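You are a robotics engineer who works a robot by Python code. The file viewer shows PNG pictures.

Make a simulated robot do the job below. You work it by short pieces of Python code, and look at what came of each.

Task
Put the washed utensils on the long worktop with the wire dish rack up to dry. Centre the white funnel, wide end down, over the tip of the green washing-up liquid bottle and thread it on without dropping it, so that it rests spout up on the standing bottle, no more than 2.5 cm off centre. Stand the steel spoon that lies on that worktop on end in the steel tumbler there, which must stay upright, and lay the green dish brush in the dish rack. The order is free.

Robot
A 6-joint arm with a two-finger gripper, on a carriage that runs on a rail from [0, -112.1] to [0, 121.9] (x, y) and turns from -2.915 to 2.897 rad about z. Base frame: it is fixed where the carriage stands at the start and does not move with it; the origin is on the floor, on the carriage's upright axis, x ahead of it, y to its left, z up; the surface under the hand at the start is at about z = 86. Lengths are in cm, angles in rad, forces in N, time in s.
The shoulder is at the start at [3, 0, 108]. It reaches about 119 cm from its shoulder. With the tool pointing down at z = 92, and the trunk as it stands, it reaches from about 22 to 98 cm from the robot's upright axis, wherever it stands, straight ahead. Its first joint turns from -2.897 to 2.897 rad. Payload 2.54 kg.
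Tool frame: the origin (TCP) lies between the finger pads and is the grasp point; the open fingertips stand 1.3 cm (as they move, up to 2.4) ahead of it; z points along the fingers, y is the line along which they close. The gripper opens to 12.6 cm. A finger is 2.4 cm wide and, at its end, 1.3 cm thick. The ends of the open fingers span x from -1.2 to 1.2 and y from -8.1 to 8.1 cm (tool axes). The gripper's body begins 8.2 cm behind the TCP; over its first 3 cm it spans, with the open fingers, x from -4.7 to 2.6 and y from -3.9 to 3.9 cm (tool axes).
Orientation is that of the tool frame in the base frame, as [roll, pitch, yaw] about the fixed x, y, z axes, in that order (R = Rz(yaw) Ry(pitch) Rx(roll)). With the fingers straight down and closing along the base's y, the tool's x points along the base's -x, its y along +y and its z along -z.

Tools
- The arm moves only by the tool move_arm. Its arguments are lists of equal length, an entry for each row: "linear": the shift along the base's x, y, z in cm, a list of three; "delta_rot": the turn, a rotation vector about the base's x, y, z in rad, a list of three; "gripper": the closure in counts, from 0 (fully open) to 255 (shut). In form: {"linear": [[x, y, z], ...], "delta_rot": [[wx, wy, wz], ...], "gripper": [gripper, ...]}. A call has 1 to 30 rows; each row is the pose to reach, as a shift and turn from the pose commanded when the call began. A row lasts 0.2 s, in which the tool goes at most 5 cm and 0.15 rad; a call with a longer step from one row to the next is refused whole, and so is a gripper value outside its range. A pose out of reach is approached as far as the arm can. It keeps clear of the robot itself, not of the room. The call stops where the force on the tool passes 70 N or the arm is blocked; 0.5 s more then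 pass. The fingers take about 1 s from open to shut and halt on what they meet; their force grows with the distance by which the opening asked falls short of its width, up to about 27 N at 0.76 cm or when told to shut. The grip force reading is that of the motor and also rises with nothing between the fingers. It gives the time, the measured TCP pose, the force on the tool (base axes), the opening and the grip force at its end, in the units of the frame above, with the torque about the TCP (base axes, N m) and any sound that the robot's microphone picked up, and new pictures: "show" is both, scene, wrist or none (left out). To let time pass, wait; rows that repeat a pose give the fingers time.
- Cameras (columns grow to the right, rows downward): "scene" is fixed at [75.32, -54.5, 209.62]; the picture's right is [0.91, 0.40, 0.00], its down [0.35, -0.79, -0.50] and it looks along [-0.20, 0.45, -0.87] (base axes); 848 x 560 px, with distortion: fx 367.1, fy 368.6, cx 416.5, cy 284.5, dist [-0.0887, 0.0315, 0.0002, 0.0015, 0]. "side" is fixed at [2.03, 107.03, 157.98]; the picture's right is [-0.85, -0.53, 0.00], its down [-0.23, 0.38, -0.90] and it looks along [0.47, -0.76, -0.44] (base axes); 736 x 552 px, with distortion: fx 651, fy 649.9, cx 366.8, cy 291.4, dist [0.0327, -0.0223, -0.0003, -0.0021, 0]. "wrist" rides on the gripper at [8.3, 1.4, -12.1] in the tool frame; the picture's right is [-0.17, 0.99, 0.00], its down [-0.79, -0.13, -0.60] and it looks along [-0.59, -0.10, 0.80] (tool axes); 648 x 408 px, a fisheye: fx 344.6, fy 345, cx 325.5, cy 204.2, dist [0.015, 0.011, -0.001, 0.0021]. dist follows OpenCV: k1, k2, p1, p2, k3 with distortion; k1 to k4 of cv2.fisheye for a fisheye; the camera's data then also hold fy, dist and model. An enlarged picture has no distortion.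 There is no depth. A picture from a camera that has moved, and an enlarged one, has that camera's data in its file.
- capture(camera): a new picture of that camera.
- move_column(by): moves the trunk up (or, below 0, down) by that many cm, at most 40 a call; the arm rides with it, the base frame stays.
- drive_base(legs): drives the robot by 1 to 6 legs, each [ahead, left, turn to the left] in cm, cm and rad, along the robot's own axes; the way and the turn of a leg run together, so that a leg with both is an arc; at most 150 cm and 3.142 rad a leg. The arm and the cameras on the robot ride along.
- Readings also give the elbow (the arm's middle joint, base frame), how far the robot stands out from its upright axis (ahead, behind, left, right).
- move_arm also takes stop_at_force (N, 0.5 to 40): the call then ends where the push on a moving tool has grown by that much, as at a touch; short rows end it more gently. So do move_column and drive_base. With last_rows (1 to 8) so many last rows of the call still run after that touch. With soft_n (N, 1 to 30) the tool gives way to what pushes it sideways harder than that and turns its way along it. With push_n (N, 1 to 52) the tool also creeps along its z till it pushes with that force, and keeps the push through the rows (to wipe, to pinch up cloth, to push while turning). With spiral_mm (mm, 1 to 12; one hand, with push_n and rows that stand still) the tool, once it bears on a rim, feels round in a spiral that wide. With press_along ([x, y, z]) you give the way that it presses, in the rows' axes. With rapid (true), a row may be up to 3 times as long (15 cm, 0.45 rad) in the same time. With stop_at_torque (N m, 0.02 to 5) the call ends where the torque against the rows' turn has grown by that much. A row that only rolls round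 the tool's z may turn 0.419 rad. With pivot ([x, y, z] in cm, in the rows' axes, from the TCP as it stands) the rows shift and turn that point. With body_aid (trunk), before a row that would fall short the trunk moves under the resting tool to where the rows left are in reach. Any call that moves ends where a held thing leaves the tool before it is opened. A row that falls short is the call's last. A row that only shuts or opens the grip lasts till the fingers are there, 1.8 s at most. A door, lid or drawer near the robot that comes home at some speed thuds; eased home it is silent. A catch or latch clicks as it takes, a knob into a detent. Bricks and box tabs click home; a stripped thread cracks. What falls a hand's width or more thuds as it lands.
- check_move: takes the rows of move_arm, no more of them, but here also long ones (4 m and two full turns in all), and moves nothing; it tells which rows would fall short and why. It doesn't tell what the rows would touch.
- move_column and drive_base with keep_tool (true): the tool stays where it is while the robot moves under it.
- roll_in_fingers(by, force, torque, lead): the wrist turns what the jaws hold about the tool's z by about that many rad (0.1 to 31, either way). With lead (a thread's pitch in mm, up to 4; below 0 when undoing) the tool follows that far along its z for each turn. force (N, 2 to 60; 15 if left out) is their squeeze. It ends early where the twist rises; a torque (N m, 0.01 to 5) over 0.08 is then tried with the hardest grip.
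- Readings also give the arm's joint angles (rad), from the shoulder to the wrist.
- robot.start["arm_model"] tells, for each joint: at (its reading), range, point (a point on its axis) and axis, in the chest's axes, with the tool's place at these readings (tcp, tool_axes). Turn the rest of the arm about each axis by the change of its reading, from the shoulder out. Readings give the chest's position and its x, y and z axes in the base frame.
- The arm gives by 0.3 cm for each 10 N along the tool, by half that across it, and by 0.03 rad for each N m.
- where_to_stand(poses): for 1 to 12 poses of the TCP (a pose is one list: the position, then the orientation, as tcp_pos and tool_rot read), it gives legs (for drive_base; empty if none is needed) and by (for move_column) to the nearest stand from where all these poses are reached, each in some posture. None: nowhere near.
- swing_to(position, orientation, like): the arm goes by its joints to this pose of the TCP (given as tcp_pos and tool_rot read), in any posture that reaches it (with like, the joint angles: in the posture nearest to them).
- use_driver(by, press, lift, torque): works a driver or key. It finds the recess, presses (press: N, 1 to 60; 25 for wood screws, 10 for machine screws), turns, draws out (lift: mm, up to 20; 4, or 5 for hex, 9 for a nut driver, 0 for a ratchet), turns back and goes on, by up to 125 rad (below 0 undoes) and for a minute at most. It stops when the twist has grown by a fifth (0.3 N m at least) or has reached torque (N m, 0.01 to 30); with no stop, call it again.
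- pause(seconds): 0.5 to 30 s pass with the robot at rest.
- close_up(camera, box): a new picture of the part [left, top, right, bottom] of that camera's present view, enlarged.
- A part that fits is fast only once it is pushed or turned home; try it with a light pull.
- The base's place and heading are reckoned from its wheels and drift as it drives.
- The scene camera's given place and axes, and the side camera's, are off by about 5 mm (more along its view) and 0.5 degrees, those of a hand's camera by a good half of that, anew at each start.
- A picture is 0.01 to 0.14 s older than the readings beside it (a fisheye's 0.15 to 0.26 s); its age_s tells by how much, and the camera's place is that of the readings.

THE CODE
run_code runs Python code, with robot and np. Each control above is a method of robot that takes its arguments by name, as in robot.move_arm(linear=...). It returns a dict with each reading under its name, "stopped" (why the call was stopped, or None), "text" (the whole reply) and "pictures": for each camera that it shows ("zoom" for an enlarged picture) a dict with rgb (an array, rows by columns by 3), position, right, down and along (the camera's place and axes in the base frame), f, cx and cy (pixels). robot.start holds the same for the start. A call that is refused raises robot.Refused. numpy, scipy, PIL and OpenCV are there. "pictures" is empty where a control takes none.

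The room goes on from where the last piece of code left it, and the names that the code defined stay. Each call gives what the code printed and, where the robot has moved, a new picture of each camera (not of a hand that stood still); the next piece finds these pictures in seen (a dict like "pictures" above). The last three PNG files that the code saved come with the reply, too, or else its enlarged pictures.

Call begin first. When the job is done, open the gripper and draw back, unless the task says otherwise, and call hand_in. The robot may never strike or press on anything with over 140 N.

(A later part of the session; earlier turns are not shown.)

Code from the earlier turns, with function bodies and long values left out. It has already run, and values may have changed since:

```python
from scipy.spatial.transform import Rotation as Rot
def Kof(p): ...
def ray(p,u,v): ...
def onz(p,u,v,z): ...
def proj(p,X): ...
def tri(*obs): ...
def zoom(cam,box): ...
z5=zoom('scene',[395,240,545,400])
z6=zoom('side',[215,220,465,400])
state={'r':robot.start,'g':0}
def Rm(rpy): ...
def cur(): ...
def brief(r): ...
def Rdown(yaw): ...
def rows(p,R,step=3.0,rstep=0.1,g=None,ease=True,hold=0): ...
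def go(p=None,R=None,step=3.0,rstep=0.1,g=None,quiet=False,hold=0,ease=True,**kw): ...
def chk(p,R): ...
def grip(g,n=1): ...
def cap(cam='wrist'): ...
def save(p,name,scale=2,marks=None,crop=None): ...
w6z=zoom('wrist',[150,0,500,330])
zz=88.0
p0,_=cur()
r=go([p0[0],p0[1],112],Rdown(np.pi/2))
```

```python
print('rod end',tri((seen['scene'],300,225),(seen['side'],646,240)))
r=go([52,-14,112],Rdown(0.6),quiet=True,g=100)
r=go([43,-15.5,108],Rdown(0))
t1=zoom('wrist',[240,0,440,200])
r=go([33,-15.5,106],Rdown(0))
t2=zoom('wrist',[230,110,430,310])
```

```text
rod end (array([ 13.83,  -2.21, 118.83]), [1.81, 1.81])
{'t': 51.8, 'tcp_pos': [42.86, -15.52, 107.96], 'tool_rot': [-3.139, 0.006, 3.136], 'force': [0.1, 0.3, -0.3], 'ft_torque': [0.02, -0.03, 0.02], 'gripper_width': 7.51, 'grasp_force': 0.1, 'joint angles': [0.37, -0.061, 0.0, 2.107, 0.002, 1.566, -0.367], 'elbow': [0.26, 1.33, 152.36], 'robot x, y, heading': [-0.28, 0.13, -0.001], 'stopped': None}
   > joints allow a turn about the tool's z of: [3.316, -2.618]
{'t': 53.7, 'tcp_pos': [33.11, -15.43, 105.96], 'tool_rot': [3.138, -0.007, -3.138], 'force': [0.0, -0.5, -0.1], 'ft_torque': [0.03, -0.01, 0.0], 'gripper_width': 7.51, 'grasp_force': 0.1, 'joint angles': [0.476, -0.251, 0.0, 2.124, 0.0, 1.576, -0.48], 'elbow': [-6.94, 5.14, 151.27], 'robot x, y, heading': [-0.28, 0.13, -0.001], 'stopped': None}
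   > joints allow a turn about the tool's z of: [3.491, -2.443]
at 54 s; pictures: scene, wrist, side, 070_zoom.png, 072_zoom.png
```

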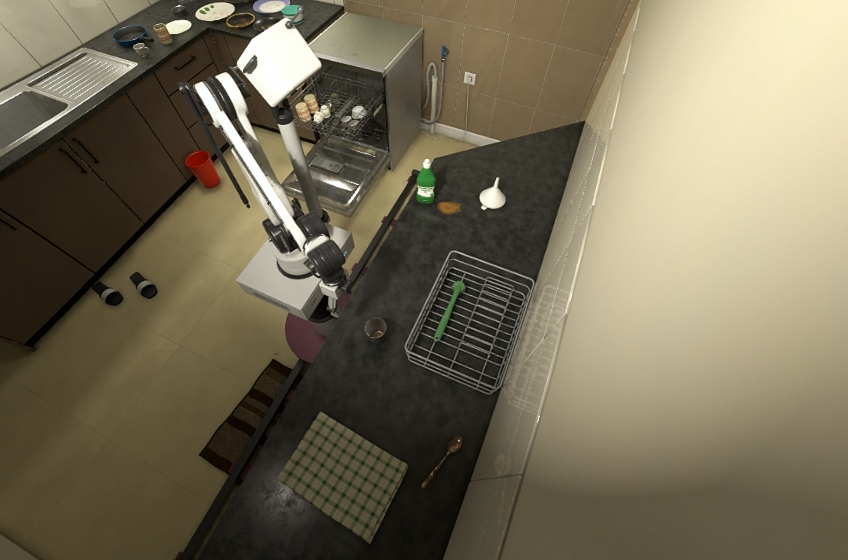

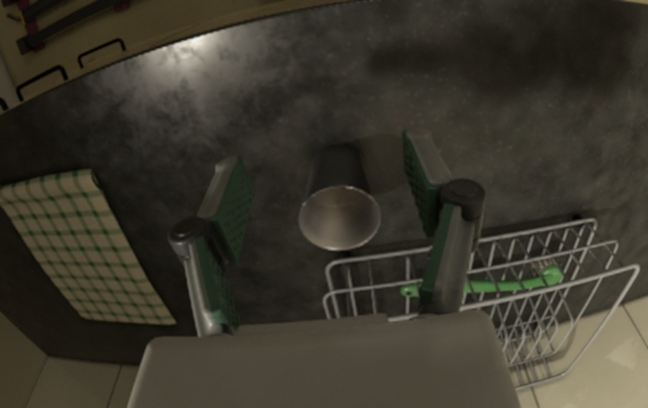

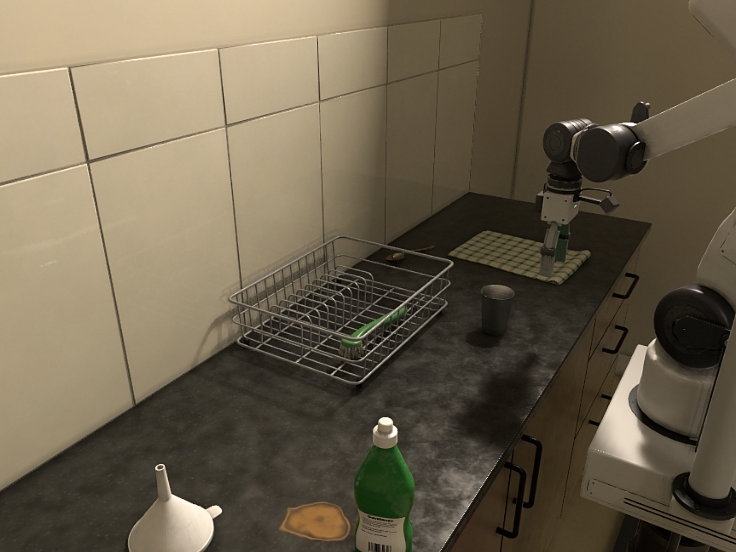

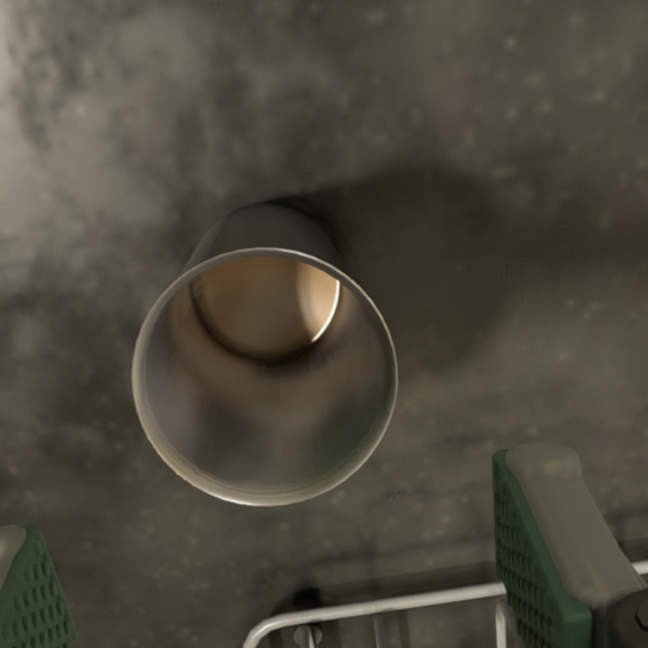

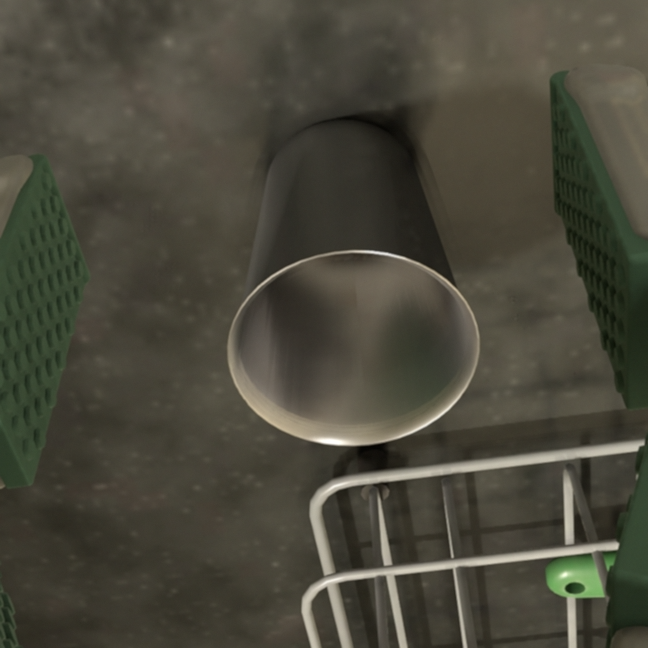

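```python
from scipy.optimize import least_squares
def fitrim(obs,x0):
    def res(x):
        out=[]
        for p,pts in obs:
            for u,v in pts:
                X=onz(p,u,v,x[2]); out.append(np.hypot(X[0]-x[0],X[1]-x[1])-x[3])
        return out
    s=least_squares(res,x0); return s.x,np.abs(s.fun).max()
o1=(t1,[(132,377),(398,377),(265,247),(262,505),(171,285),(360,285),(170,467),(358,470)])
o2=(t2,[(228,348),(480,343),(360,250),(345,445)])
print(fitrim([o1,o2],[43.5,-15.5,95,3.7]))
print('bottom',[onz(t1,u,v,86.3) for u,v in [(192,288),(339,290),(268,362)]])
r=go([45,-15.5,118],Rdown(0.6),quiet=True)
r=robot.drive_base(legs=[[0,-35,0]]); state['r']=r; brief(r)
```

```text
(array([ 44.36, -16.  ,  94.29,   3.69]), np.float64(0.03754518853133515))
bottom [array([ 43.49, -18.44,  86.3 ]), array([ 44.41, -13.48,  86.3 ]), array([ 46.46, -16.32,  86.3 ])]
{'t': 58.6, 'tcp_pos': [44.95, -50.62, 118.0], 'tool_rot': [-3.138, 0.008, -2.538], 'force': [0.3, 0.5, -0.1], 'ft_torque': [-0.01, 0.04, 0.04], 'gripper_width': 7.51, 'grasp_force': 0.0, 'joint angles': [0.356, -0.119, 0.0, 1.834, 0.003, 1.564, -0.955], 'elbow': [-2.03, -33.73, 152.55], 'robot x, y, heading': [-0.09, -35.41, 0.001], 'stopped': None}
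at 59 s; pictures: scene, wrist, side
```

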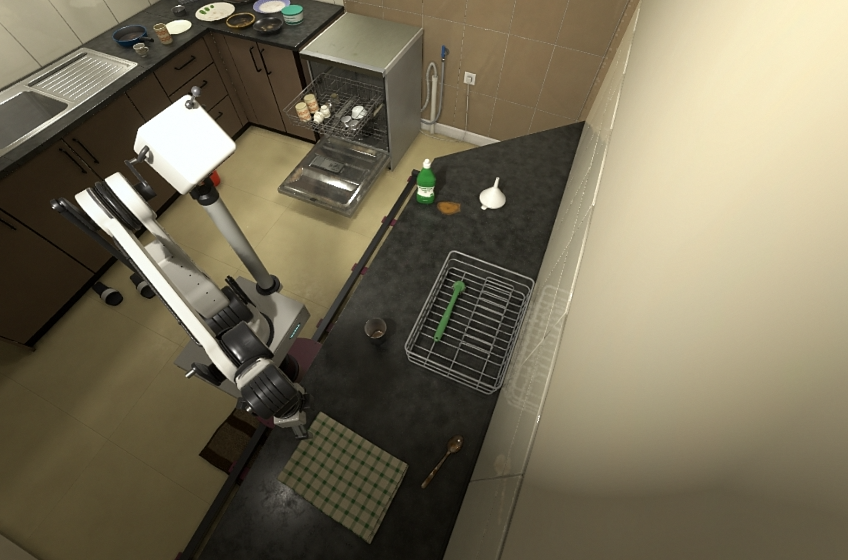

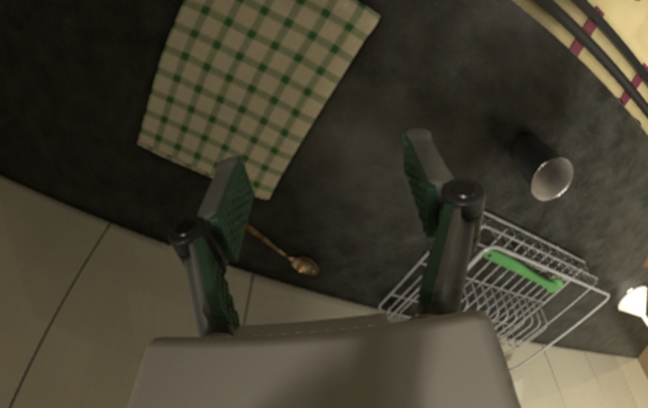

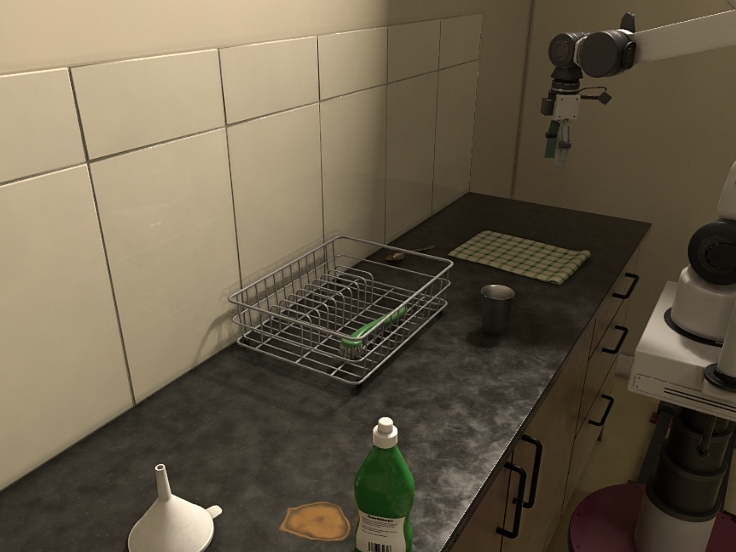

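```python
r=go([66,-42,100],Rdown(-0.28),g=0,quiet=True)
s1=zoom('wrist',[200,120,470,300])
r=go([72,-47,104],Rdown(1.0),g=150,quiet=True)
r=go([77.5,-52,100],Rdown(1.29))
s2=zoom('wrist',[210,40,450,280])
s3=zoom('side',[375,225,445,278])
```

```text
{'t': 67.0, 'tcp_pos': [77.7, -51.94, 99.96], 'tool_rot': [-3.14, -0.006, -1.848], 'force': [-0.7, 0.9, -1.1], 'ft_torque': [0.0, -0.02, 0.01], 'gripper_width': 5.08, 'grasp_force': 0.1, 'joint angles': [0.22, 0.716, 0.0, 2.028, -0.007, 1.569, -1.508], 'elbow': [31.41, -41.51, 141.62], 'robot x, y, heading': [-0.09, -35.46, 0.001], 'stopped': None}
   > joints allow a turn about the tool's z of: [4.363, -1.396]
at 67 s; pictures: scene, wrist, side, 078_zoom.png, 081_zoom.png, 082_zoom.png
```

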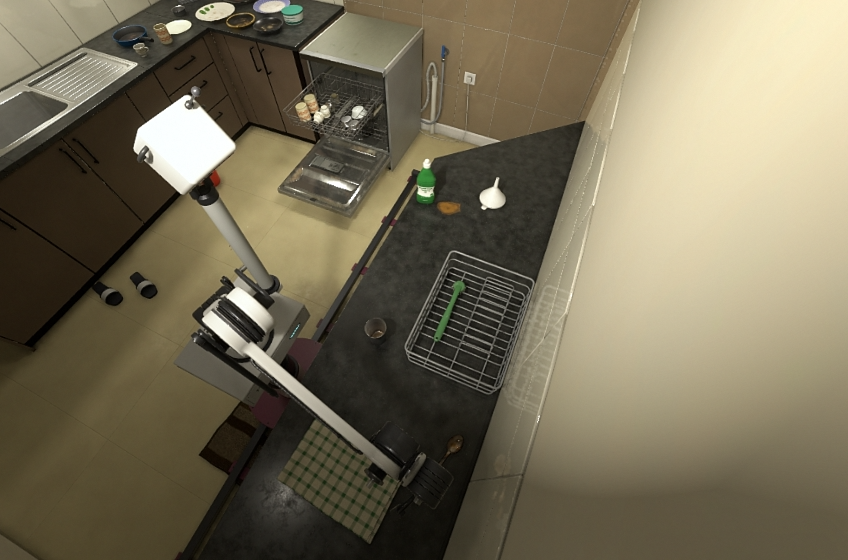

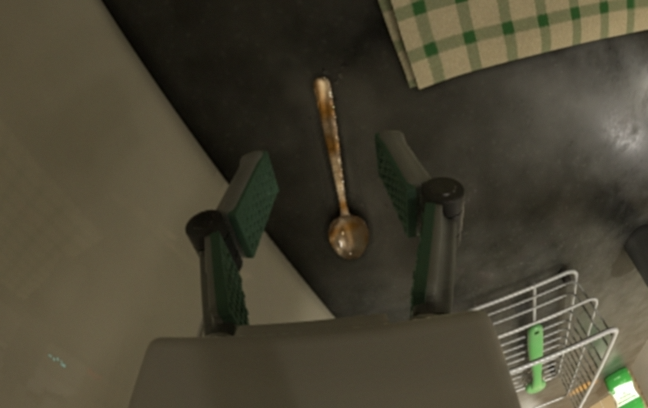

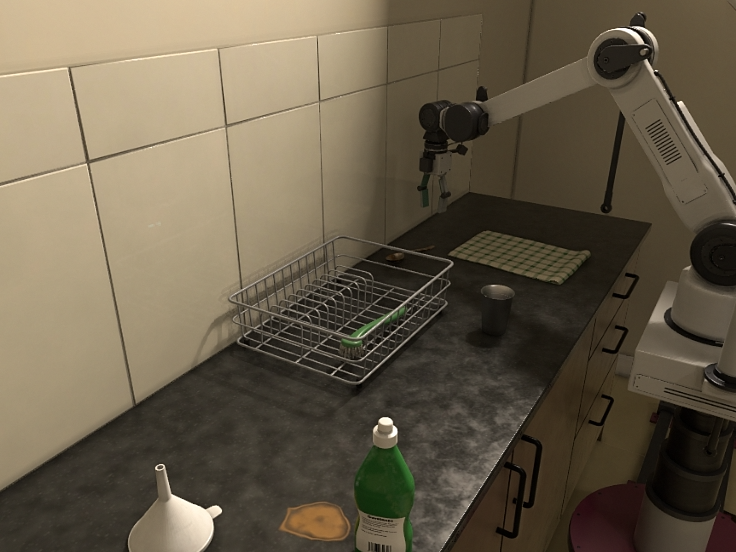

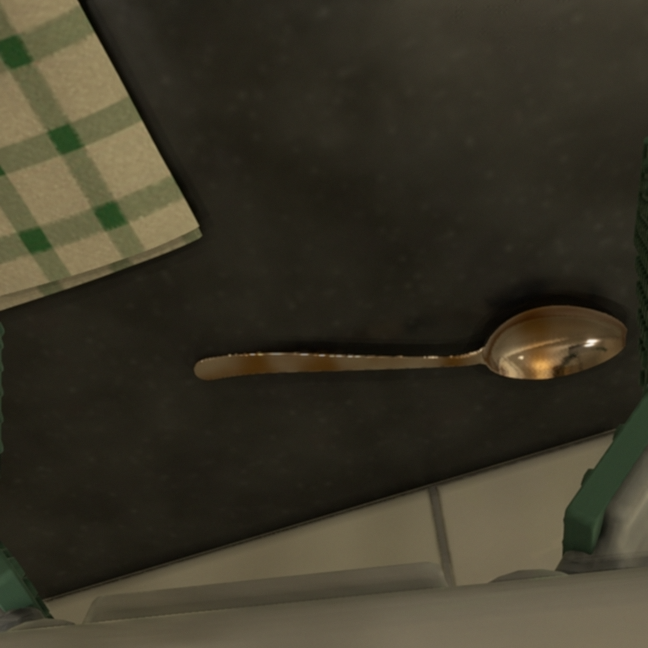

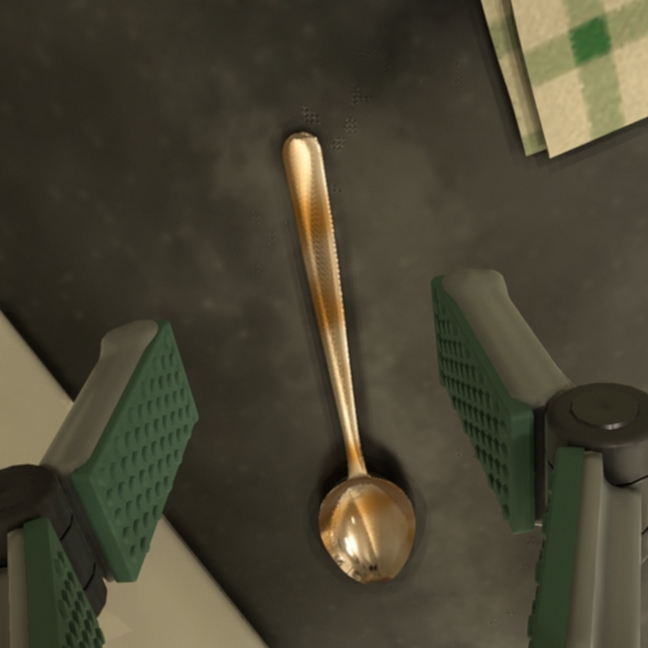

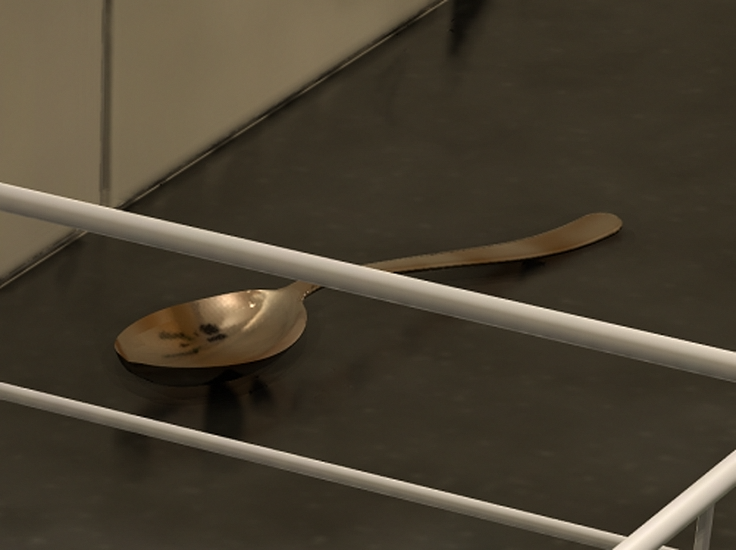

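```python
E,e=tri((s1,194,370),(s2,301,132)); N,n_=tri((s1,484,357),(s2,357,475)); T,t_=tri((s1,627,335),(s2,375,583))
print(E,e,N,n_,T,t_, np.linalg.norm(T-E))
print('towel',tri((s1,201,230),(s2,549,157)))
E0=onz(s2,301,132,86.4);N0=onz(s2,357,475,86.9)
d=(N0-E0);d[2]=0;d/=np.linalg.norm(d); sa=np.arctan2(d[1],d[0]); print(E0,N0,sa)
nrm=np.array([-d[1],d[0],0])
for u,v in [(194,370),(215,368),(240,366),(270,363.5),(300,362.5),(340,362),(380,362),(420,361.5),(460,360),(484,357),(627,335)]:
    o,dd=ray(s1,u,v); X=o+dd*((E0-o)@nrm)/(dd@nrm); print(round((X-E0)@d,2),X)
for (u1,v1),(u2,v2) in [((284,162),(322,156)),((294,220),(331,214)),((310,290),(341,286)),((328,360),(349,357))]:
    a=onz(s2,u1,v1,86.3);b=onz(s2,u2,v2,86.3); print(np.linalg.norm(a-b),((a+b)/2-E0)@d,((a+b)/2-E0)@nrm)
```

```text
[ 77.49 -53.01  85.46] [0.04, 0.04] [ 81.08 -40.68  86.79] [0.08, 0.08] [ 82.74 -34.82  86.61] [0.0, 0.0] 18.965436979988624
towel (array([ 70.87, -48.97,  85.76]), [0.11, 0.11])
[ 77.4  -53.21  86.4 ] [ 80.98 -40.83  86.9 ] 1.28924519831221
0.2 [ 77.46 -53.02  85.47]
1.19 [ 77.73 -52.07  85.51]
2.36 [ 78.06 -50.94  85.58]
3.75 [ 78.44 -49.6   85.66]
5.13 [ 78.83 -48.28  85.84]
6.93 [ 79.33 -46.55  86.14]
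8.68 [ 79.81 -44.87  86.46]
10.4 [ 80.29 -43.22  86.74]
12.08 [ 80.76 -41.61  86.95]
13.1 [ 81.04 -40.63  86.94]
19.14 [ 82.72 -34.82  86.62]
1.1855432957205554 0.8299701826138387 -0.08212867721996463
1.2044641673250467 2.690279497296105 -0.08851580595713839
1.0591637360361967 5.203119953264399 -0.050663250549290675
0.7604658902349386 7.988885888043124 -0.005672969473986028
at 67 s; pictures: none, as the robot has not moved
```

```python
Gs=E0+d*6.0+nrm*(-0.04); print(Gs)
r=go([Gs[0],Gs[1],91],Rdown(sa),step=1.5,g=200)
s4=zoom('wrist',[210,40,450,280])
save(s4,'a.png',scale=1,marks=[[Gs[0],Gs[1],86.6],E0])
```

```text
[ 79.11 -47.46  86.4 ]
{'t': 69.4, 'tcp_pos': [79.01, -47.47, 91.08], 'tool_rot': [-3.139, 0.005, -1.848], 'force': [0.4, 0.9, 0.1], 'ft_torque': [0.02, 0.0, 0.01], 'gripper_width': 2.59, 'grasp_force': 0.0, 'joint angles': [0.164, 0.829, 0.0, 2.182, 0.003, 1.566, -1.452], 'elbow': [35.49, -40.75, 138.19], 'robot x, y, heading': [-0.09, -35.46, 0.001], 'stopped': None}
   > joints allow a turn about the tool's z of: [4.363, -1.571]
at 69 s; pictures: scene, wrist, side, a.png
```

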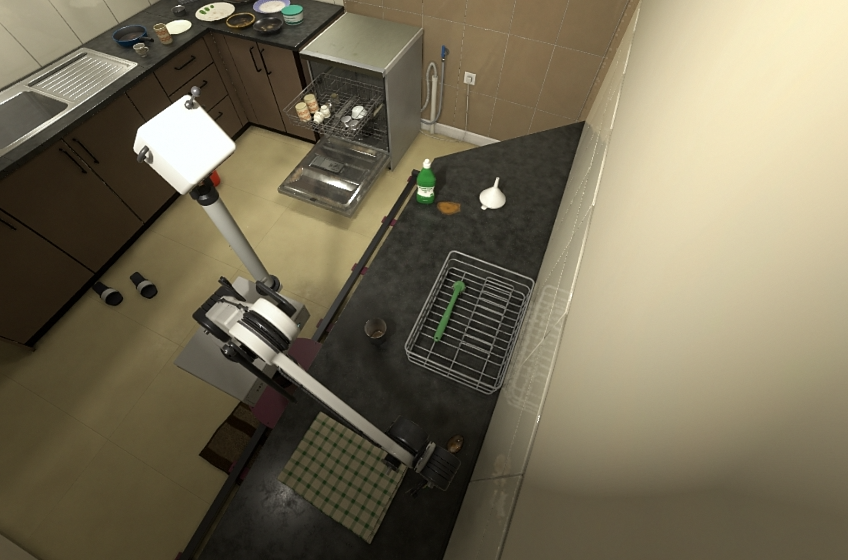

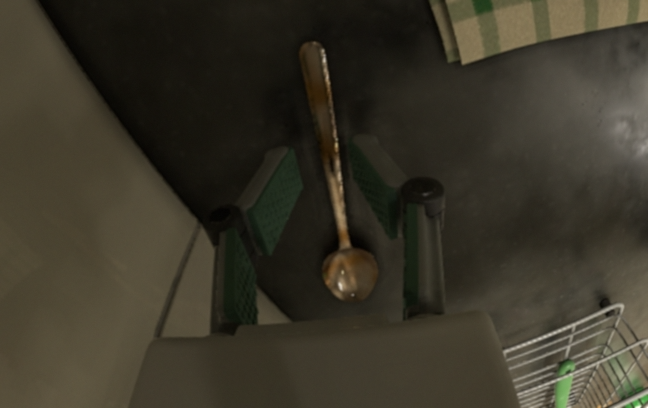

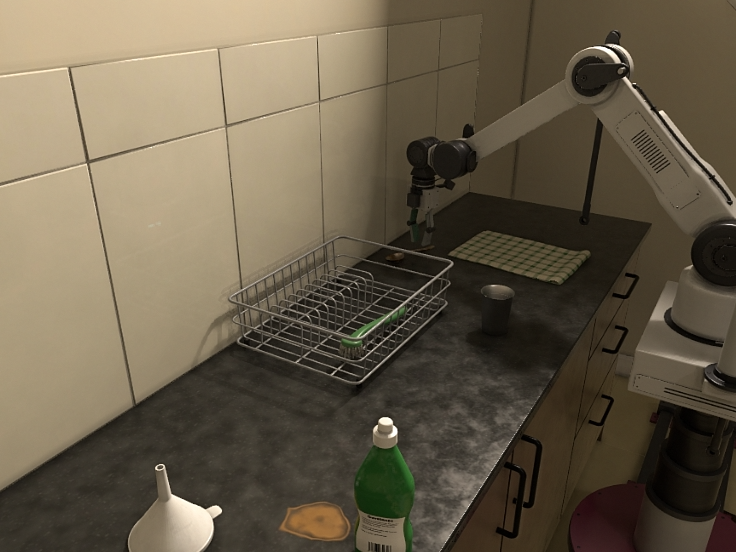

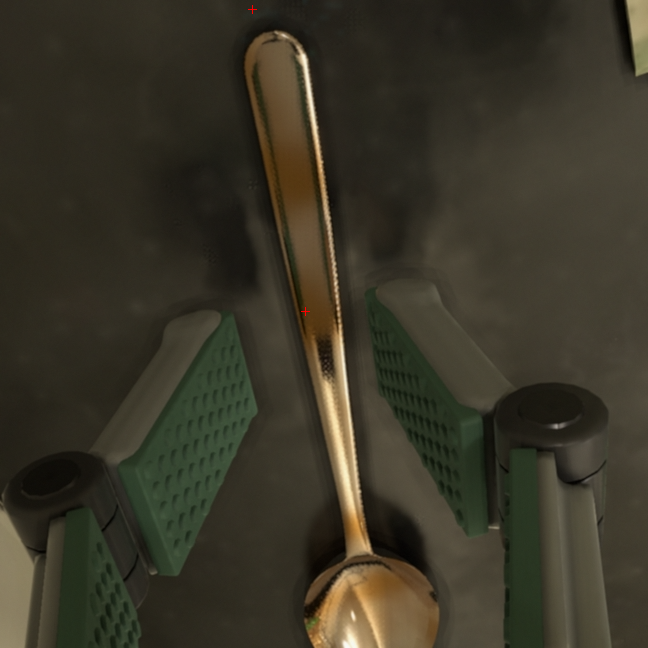

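```python
p0,R0=cur()
tips=[onz(s4,u,v,p0[2]-2.35) for u,v in [(230,313),(367,290),(258,411),(381,388)]]
print([R0.inv().apply(t-p0) for t in tips])
mid=np.mean(tips,0); 
h=onz(s4,320,311,86.3); print(mid,h,(h-mid)@nrm, onz(s4,275,31,85.6),onz(s4,357,553,87))
off=(h-mid)@nrm
tgt=p0+nrm*off
r=go([tgt[0],tgt[1],89.2],Rdown(sa),step=0.6,stop_at_force=3)
if not r['stopped']:
    r=go([tgt[0],tgt[1],87.7],Rdown(sa),step=0.1,ease=False,stop_at_force=2.5)
s5=zoom('wrist',[210,40,450,280]); s3=zoom('side',[375,215,455,275])
```

```text
[array([ 1.27, -1.3 ,  2.35]), array([1.31, 1.35, 2.34]), array([-1.05, -1.23,  2.36]), array([-0.91,  1.36,  2.35])]
[ 78.93 -47.6   88.73] [ 78.86 -47.18  86.3 ] 0.18150128491667863 [ 77.28 -52.59  85.6 ] [ 80.86 -40.58  87.  ]
{'t': 71.2, 'tcp_pos': [78.85, -47.52, 89.05], 'tool_rot': [3.138, 0.0, -1.855], 'force': [0.0, -0.4, 0.1], 'ft_torque': [0.01, 0.0, 0.02], 'gripper_width': 2.59, 'grasp_force': 0.0, 'joint angles': [0.162, 0.853, 0.0, 2.21, 0.0, 1.574, -1.443], 'elbow': [36.51, -40.68, 137.32], 'robot x, y, heading': [-0.09, -35.46, 0.001], 'stopped': None}
   > joints allow a turn about the tool's z of: [4.363, -1.571]
{'t': 73.8, 'tcp_pos': [78.86, -47.44, 88.39], 'tool_rot': [3.14, 0.0, -1.855], 'force': [0.5, 0.9, 0.8], 'ft_torque': [-0.03, -0.02, 0.02], 'gripper_width': 2.59, 'grasp_force': 0.1, 'joint angles': [0.162, 0.864, 0.0, 2.224, 0.0, 1.573, -1.443], 'elbow': [36.63, -40.87, 137.24], 'robot x, y, heading': [-0.09, -35.46, 0.001], 'stopped': "stopped in row 10: the force on the tool changed by as much as was asked; the commanded pose now lies on the row's line, as far along as the tool got"}
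   > joints allow a turn about the tool's z of: [4.363, -1.571]
   > stopped in row 10: the force on the tool changed by as much as was asked; the commanded pose now lies on the row's line, as far along as the tool got
at 74 s; pictures: scene, wrist, side, 089_zoom.png, 090_zoom.png
```

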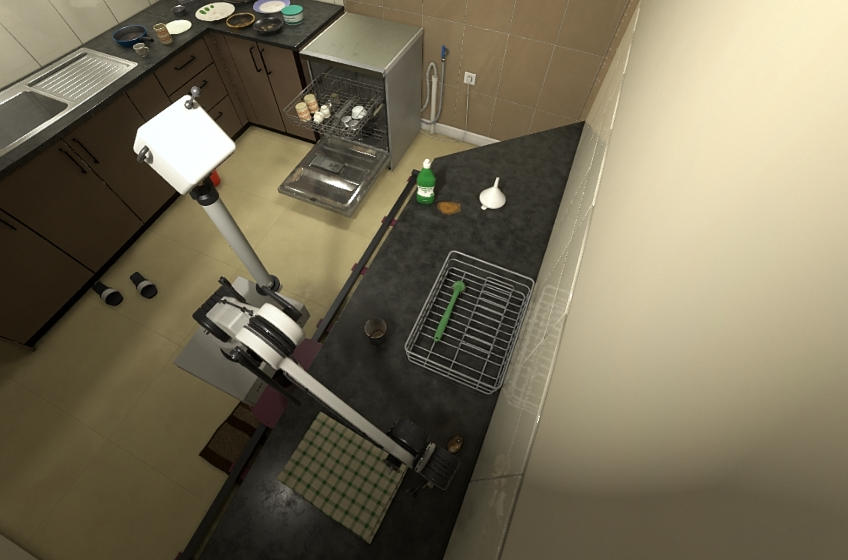

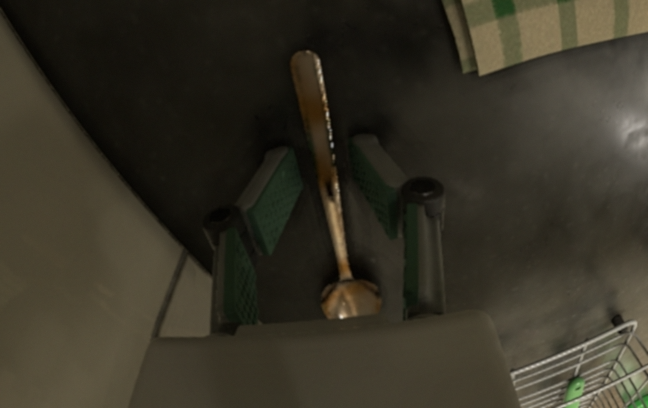

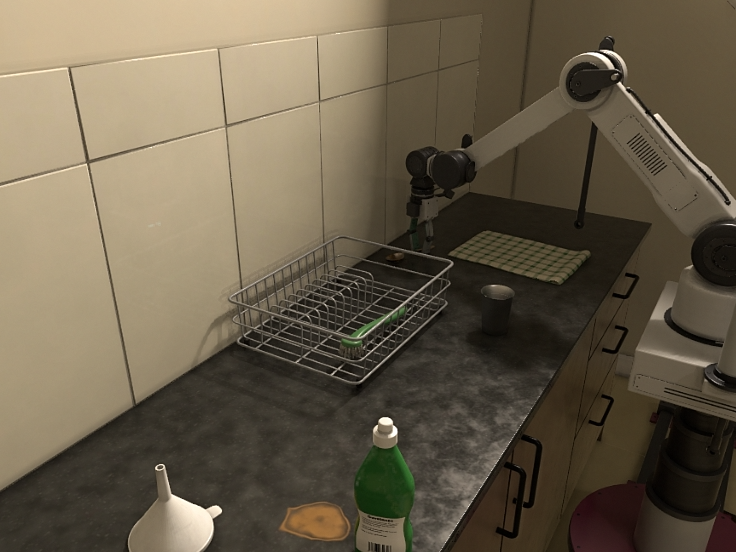

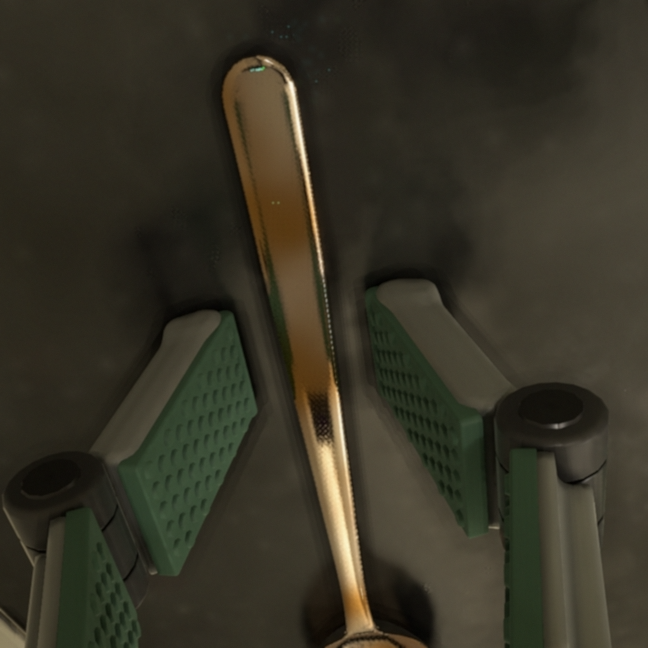

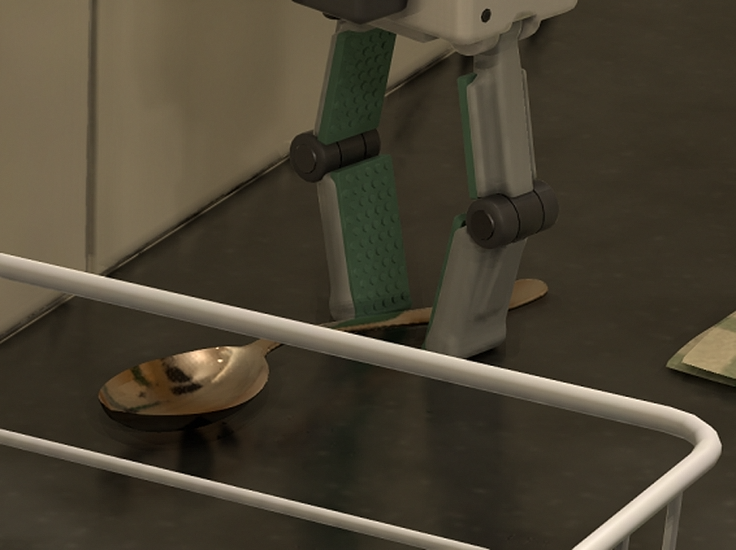

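```python
r=grip(222); r=grip(255,n=2)
s5=zoom('wrist',[210,40,450,280])
r=robot.move_arm(linear=[[0,0,z] for z in (0.2,0.5,1,1.5,2,2.5)],delta_rot=[[0,0,0]]*6,gripper=[255]*6); state['r']=r; brief(r)
s6=zoom('wrist',[210,40,450,280]); s3=zoom('side',[375,210,455,270])
```

```text
{'t': 74.4, 'tcp_pos': [78.87, -47.31, 88.34], 'tool_rot': [3.14, 0.0, -1.855], 'force': [0.7, -1.2, -0.5], 'ft_torque': [0.05, -0.01, -0.01], 'gripper_width': 1.46, 'grasp_force': 0.1, 'joint angles': [0.161, 0.864, 0.0, 2.224, 0.0, 1.573, -1.442], 'elbow': [36.6, -40.95, 137.08], 'robot x, y, heading': [-0.09, -35.46, 0.001], 'stopped': None}
   > mean force: [0.38, -0.19, -0.23]
   > joints allow a turn about the tool's z of: [4.363, -1.571]
{'t': 75.4, 'tcp_pos': [78.87, -47.32, 88.33], 'tool_rot': [3.14, 0.0, -1.855], 'force': [0.2, 0.1, -0.3], 'ft_torque': [0.0, -0.05, -0.02], 'gripper_width': 0.97, 'grasp_force': 25.9, 'joint angles': [0.161, 0.864, 0.0, 2.224, 0.0, 1.573, -1.442], 'elbow': [36.6, -40.95, 137.08], 'robot x, y, heading': [-0.09, -35.46, 0.001], 'stopped': None}
   > mean force: [0.33, -0.09, 0.09]
   > joints allow a turn about the tool's z of: [4.363, -1.571]
{'t': 77.1, 'tcp_pos': [78.75, -47.25, 90.81], 'tool_rot': [3.14, -0.002, -1.855], 'force': [-0.1, -1.1, -0.8], 'ft_torque': [-0.03, 0.03, 0.0], 'gripper_width': 0.97, 'grasp_force': 26.6, 'joint angles': [0.161, 0.829, 0.0, 2.183, -0.002, 1.573, -1.442], 'elbow': [35.43, -40.57, 138.36], 'robot x, y, heading': [-0.09, -35.46, 0.001], 'stopped': None}
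   > joints allow a turn about the tool's z of: [4.363, -1.571]
at 77 s; pictures: scene, wrist, side, 094_zoom.png, 096_zoom.png, 097_zoom.png
```

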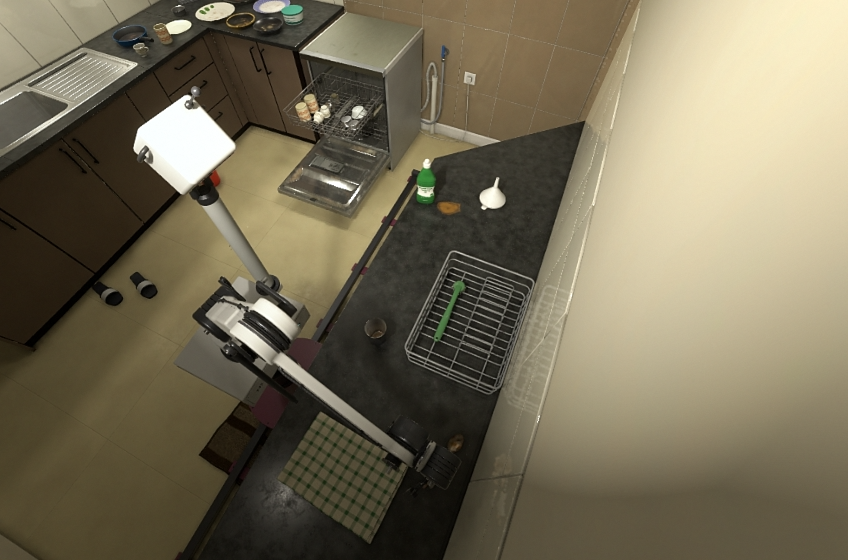

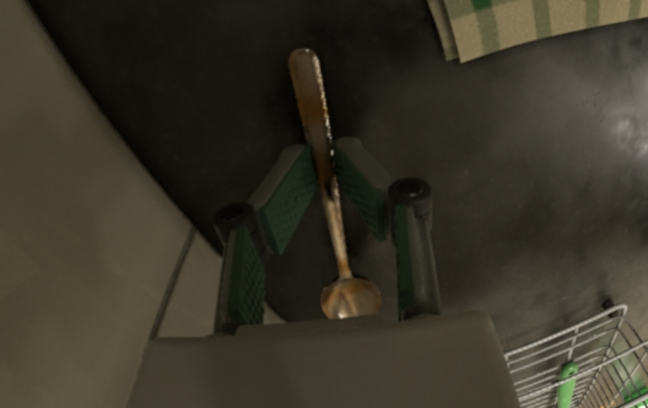

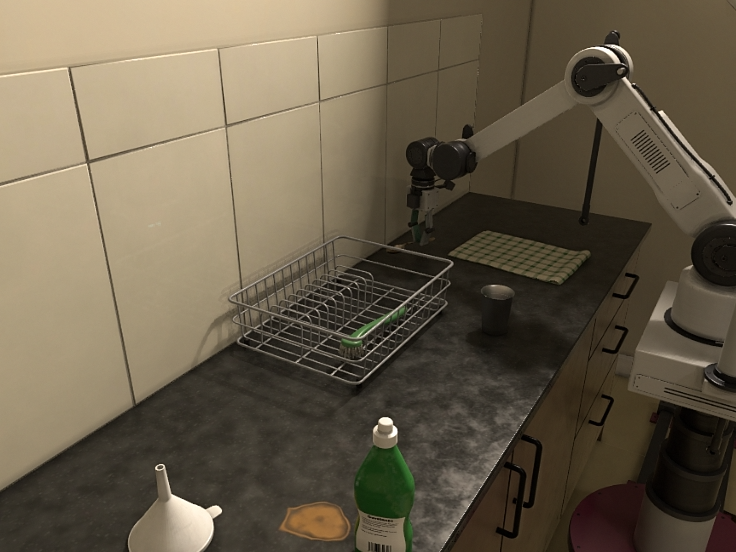

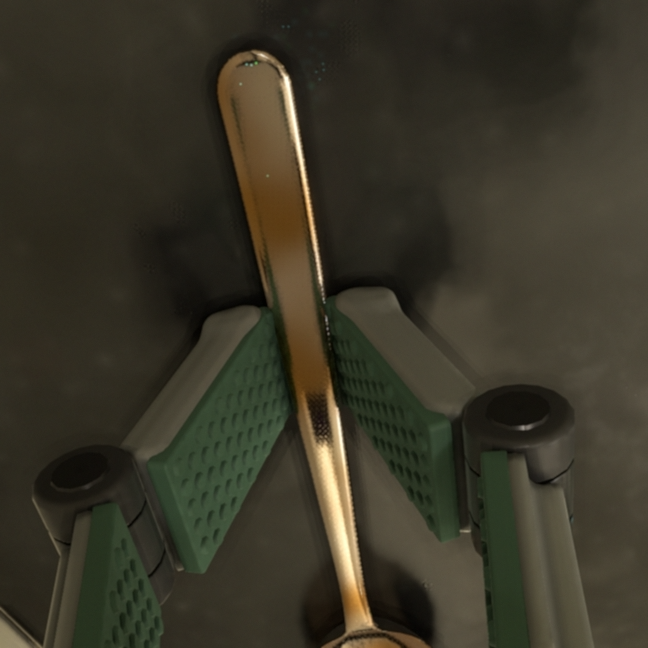

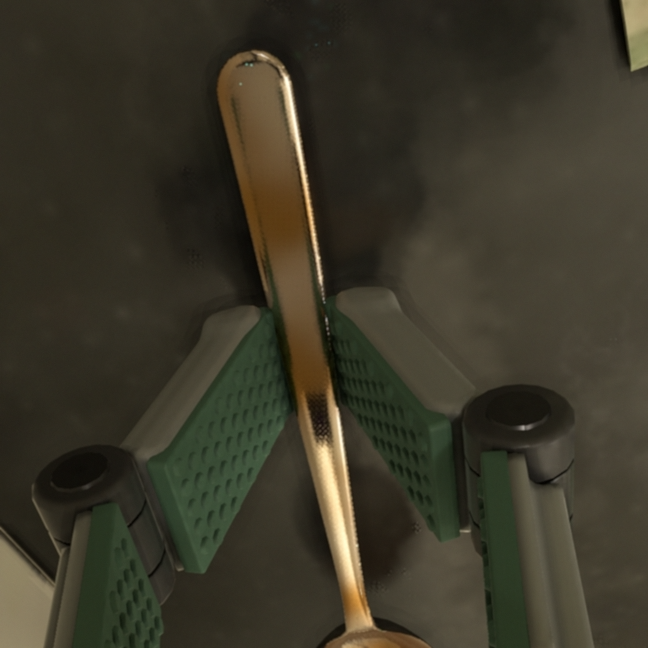

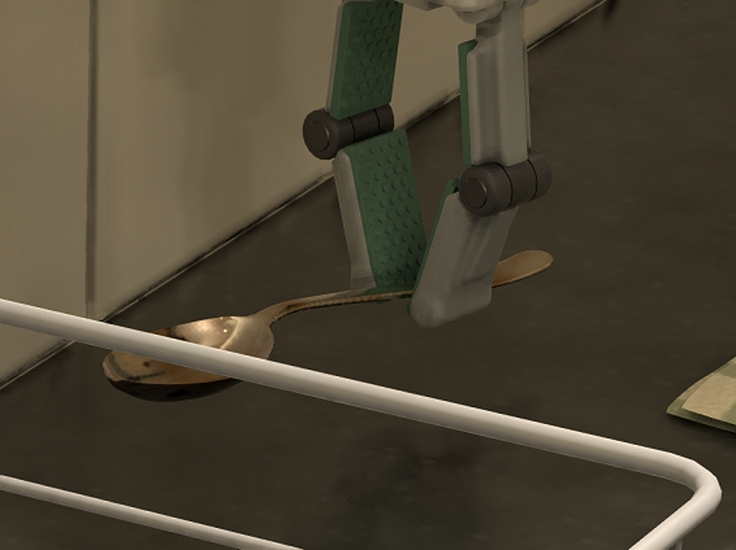

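```python
r=go([76,-47,102],Rdown(sa),step=2,quiet=True)
r=go([58,-42,106],Rdown(sa),step=2.5,quiet=True)
r=go([50,-32,112],Rdown(-np.pi/2),step=2.5,rstep=0.12)
def Rp(th): return Rot.from_euler('x',np.radians(th))*Rdown(-np.pi/2)
chk([44,-19,113],Rp(85))
print(robot.where_to_stand(poses=[[44,-17,99]+list(Rp(70).as_euler('xyz')),[44,-17,112]+list(Rp(85).as_euler('xyz'))])['text'])
s6=zoom('wrist',[210,40,450,280])
```

```text
{'t': 87.7, 'tcp_pos': [49.81, -32.04, 112.0], 'tool_rot': [3.136, 0.002, 1.569], 'force': [-0.6, 0.4, -0.6], 'ft_torque': [0.07, -0.01, 0.0], 'gripper_width': 0.97, 'grasp_force': 26.7, 'joint angles': [-0.068, -0.014, 0.0, 2.0, -0.002, 1.567, 1.646], 'elbow': [2.52, -35.57, 152.73], 'robot x, y, heading': [-0.09, -35.46, 0.001], 'stopped': None}
   > joints allow a turn about the tool's z of: [1.222, -4.538]
every row is in reach
legs: []
by: 0.0
at 88 s; pictures: scene, wrist, side, 104_zoom.png
```

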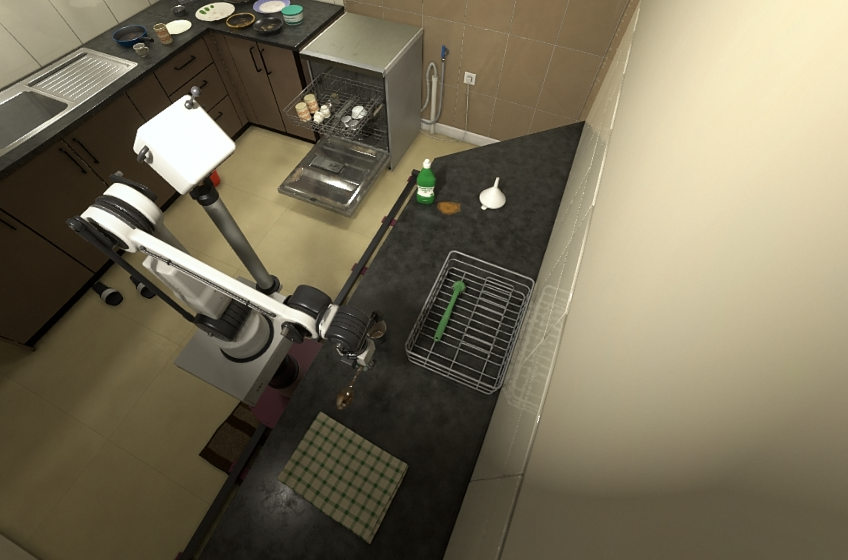

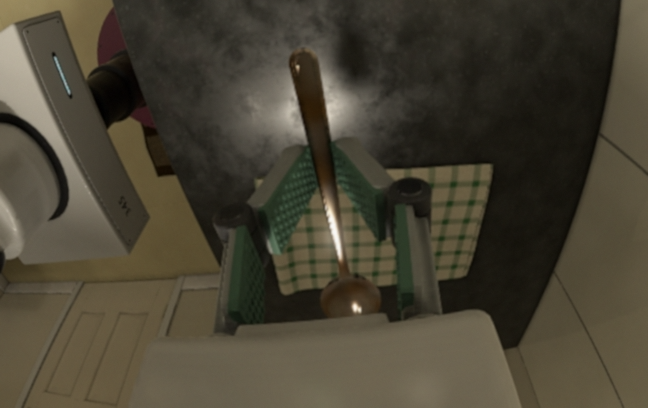

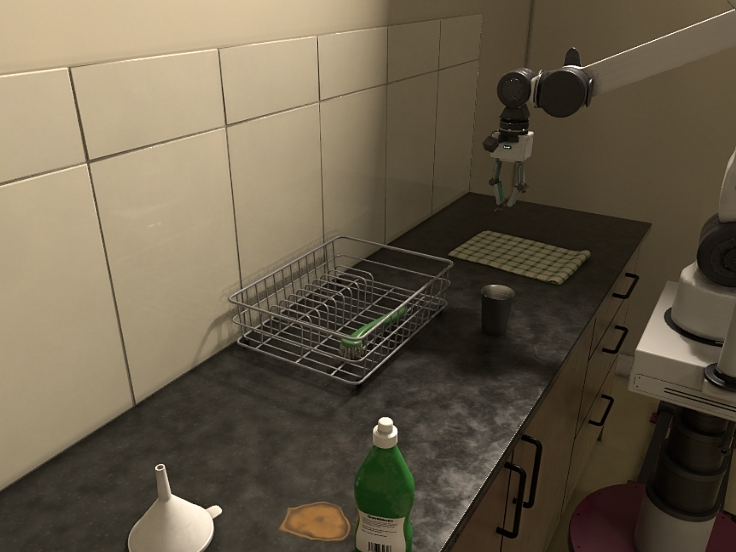

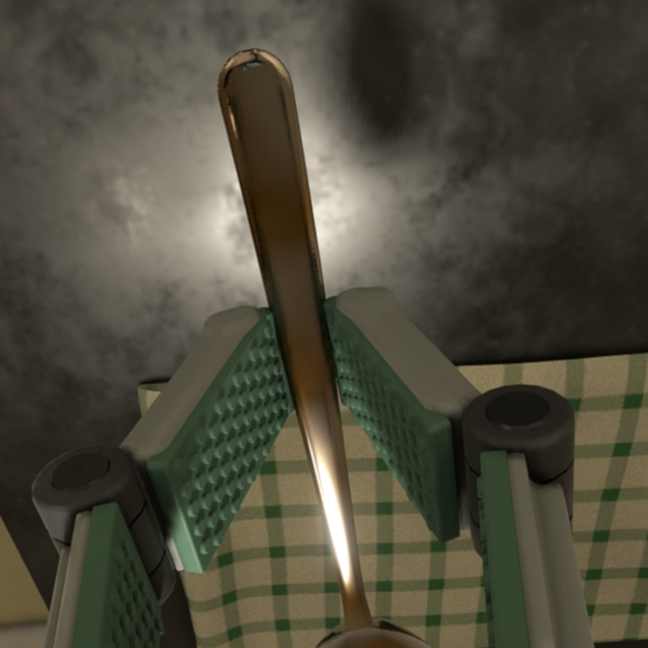

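```python
r=go([44.5,-22,113],Rp(80),step=2,rstep=0.09)
a1=zoom('side',[440,170,560,345]); a2=zoom('scene',[325,290,415,365]); a3=zoom('wrist',[230,170,450,330])
```

```text
{'t': 91.9, 'tcp_pos': [44.55, -22.14, 112.86], 'tool_rot': [3.141, -1.399, 1.576], 'force': [-0.1, -0.1, -0.2], 'ft_torque': [-0.02, 0.02, 0.03], 'gripper_width': 0.97, 'grasp_force': 26.7, 'joint angles': [0.237, 0.234, 0.0, 2.564, 1.395, 1.803, 1.531], 'elbow': [13.14, -37.74, 151.7], 'robot x, y, heading': [-0.09, -35.46, 0.001], 'stopped': None}
   > joints allow a turn about the tool's z of: [1.396, -4.538]
at 92 s; pictures: scene, wrist, side, 107_zoom.png, 108_zoom.png, 109_zoom.png
```

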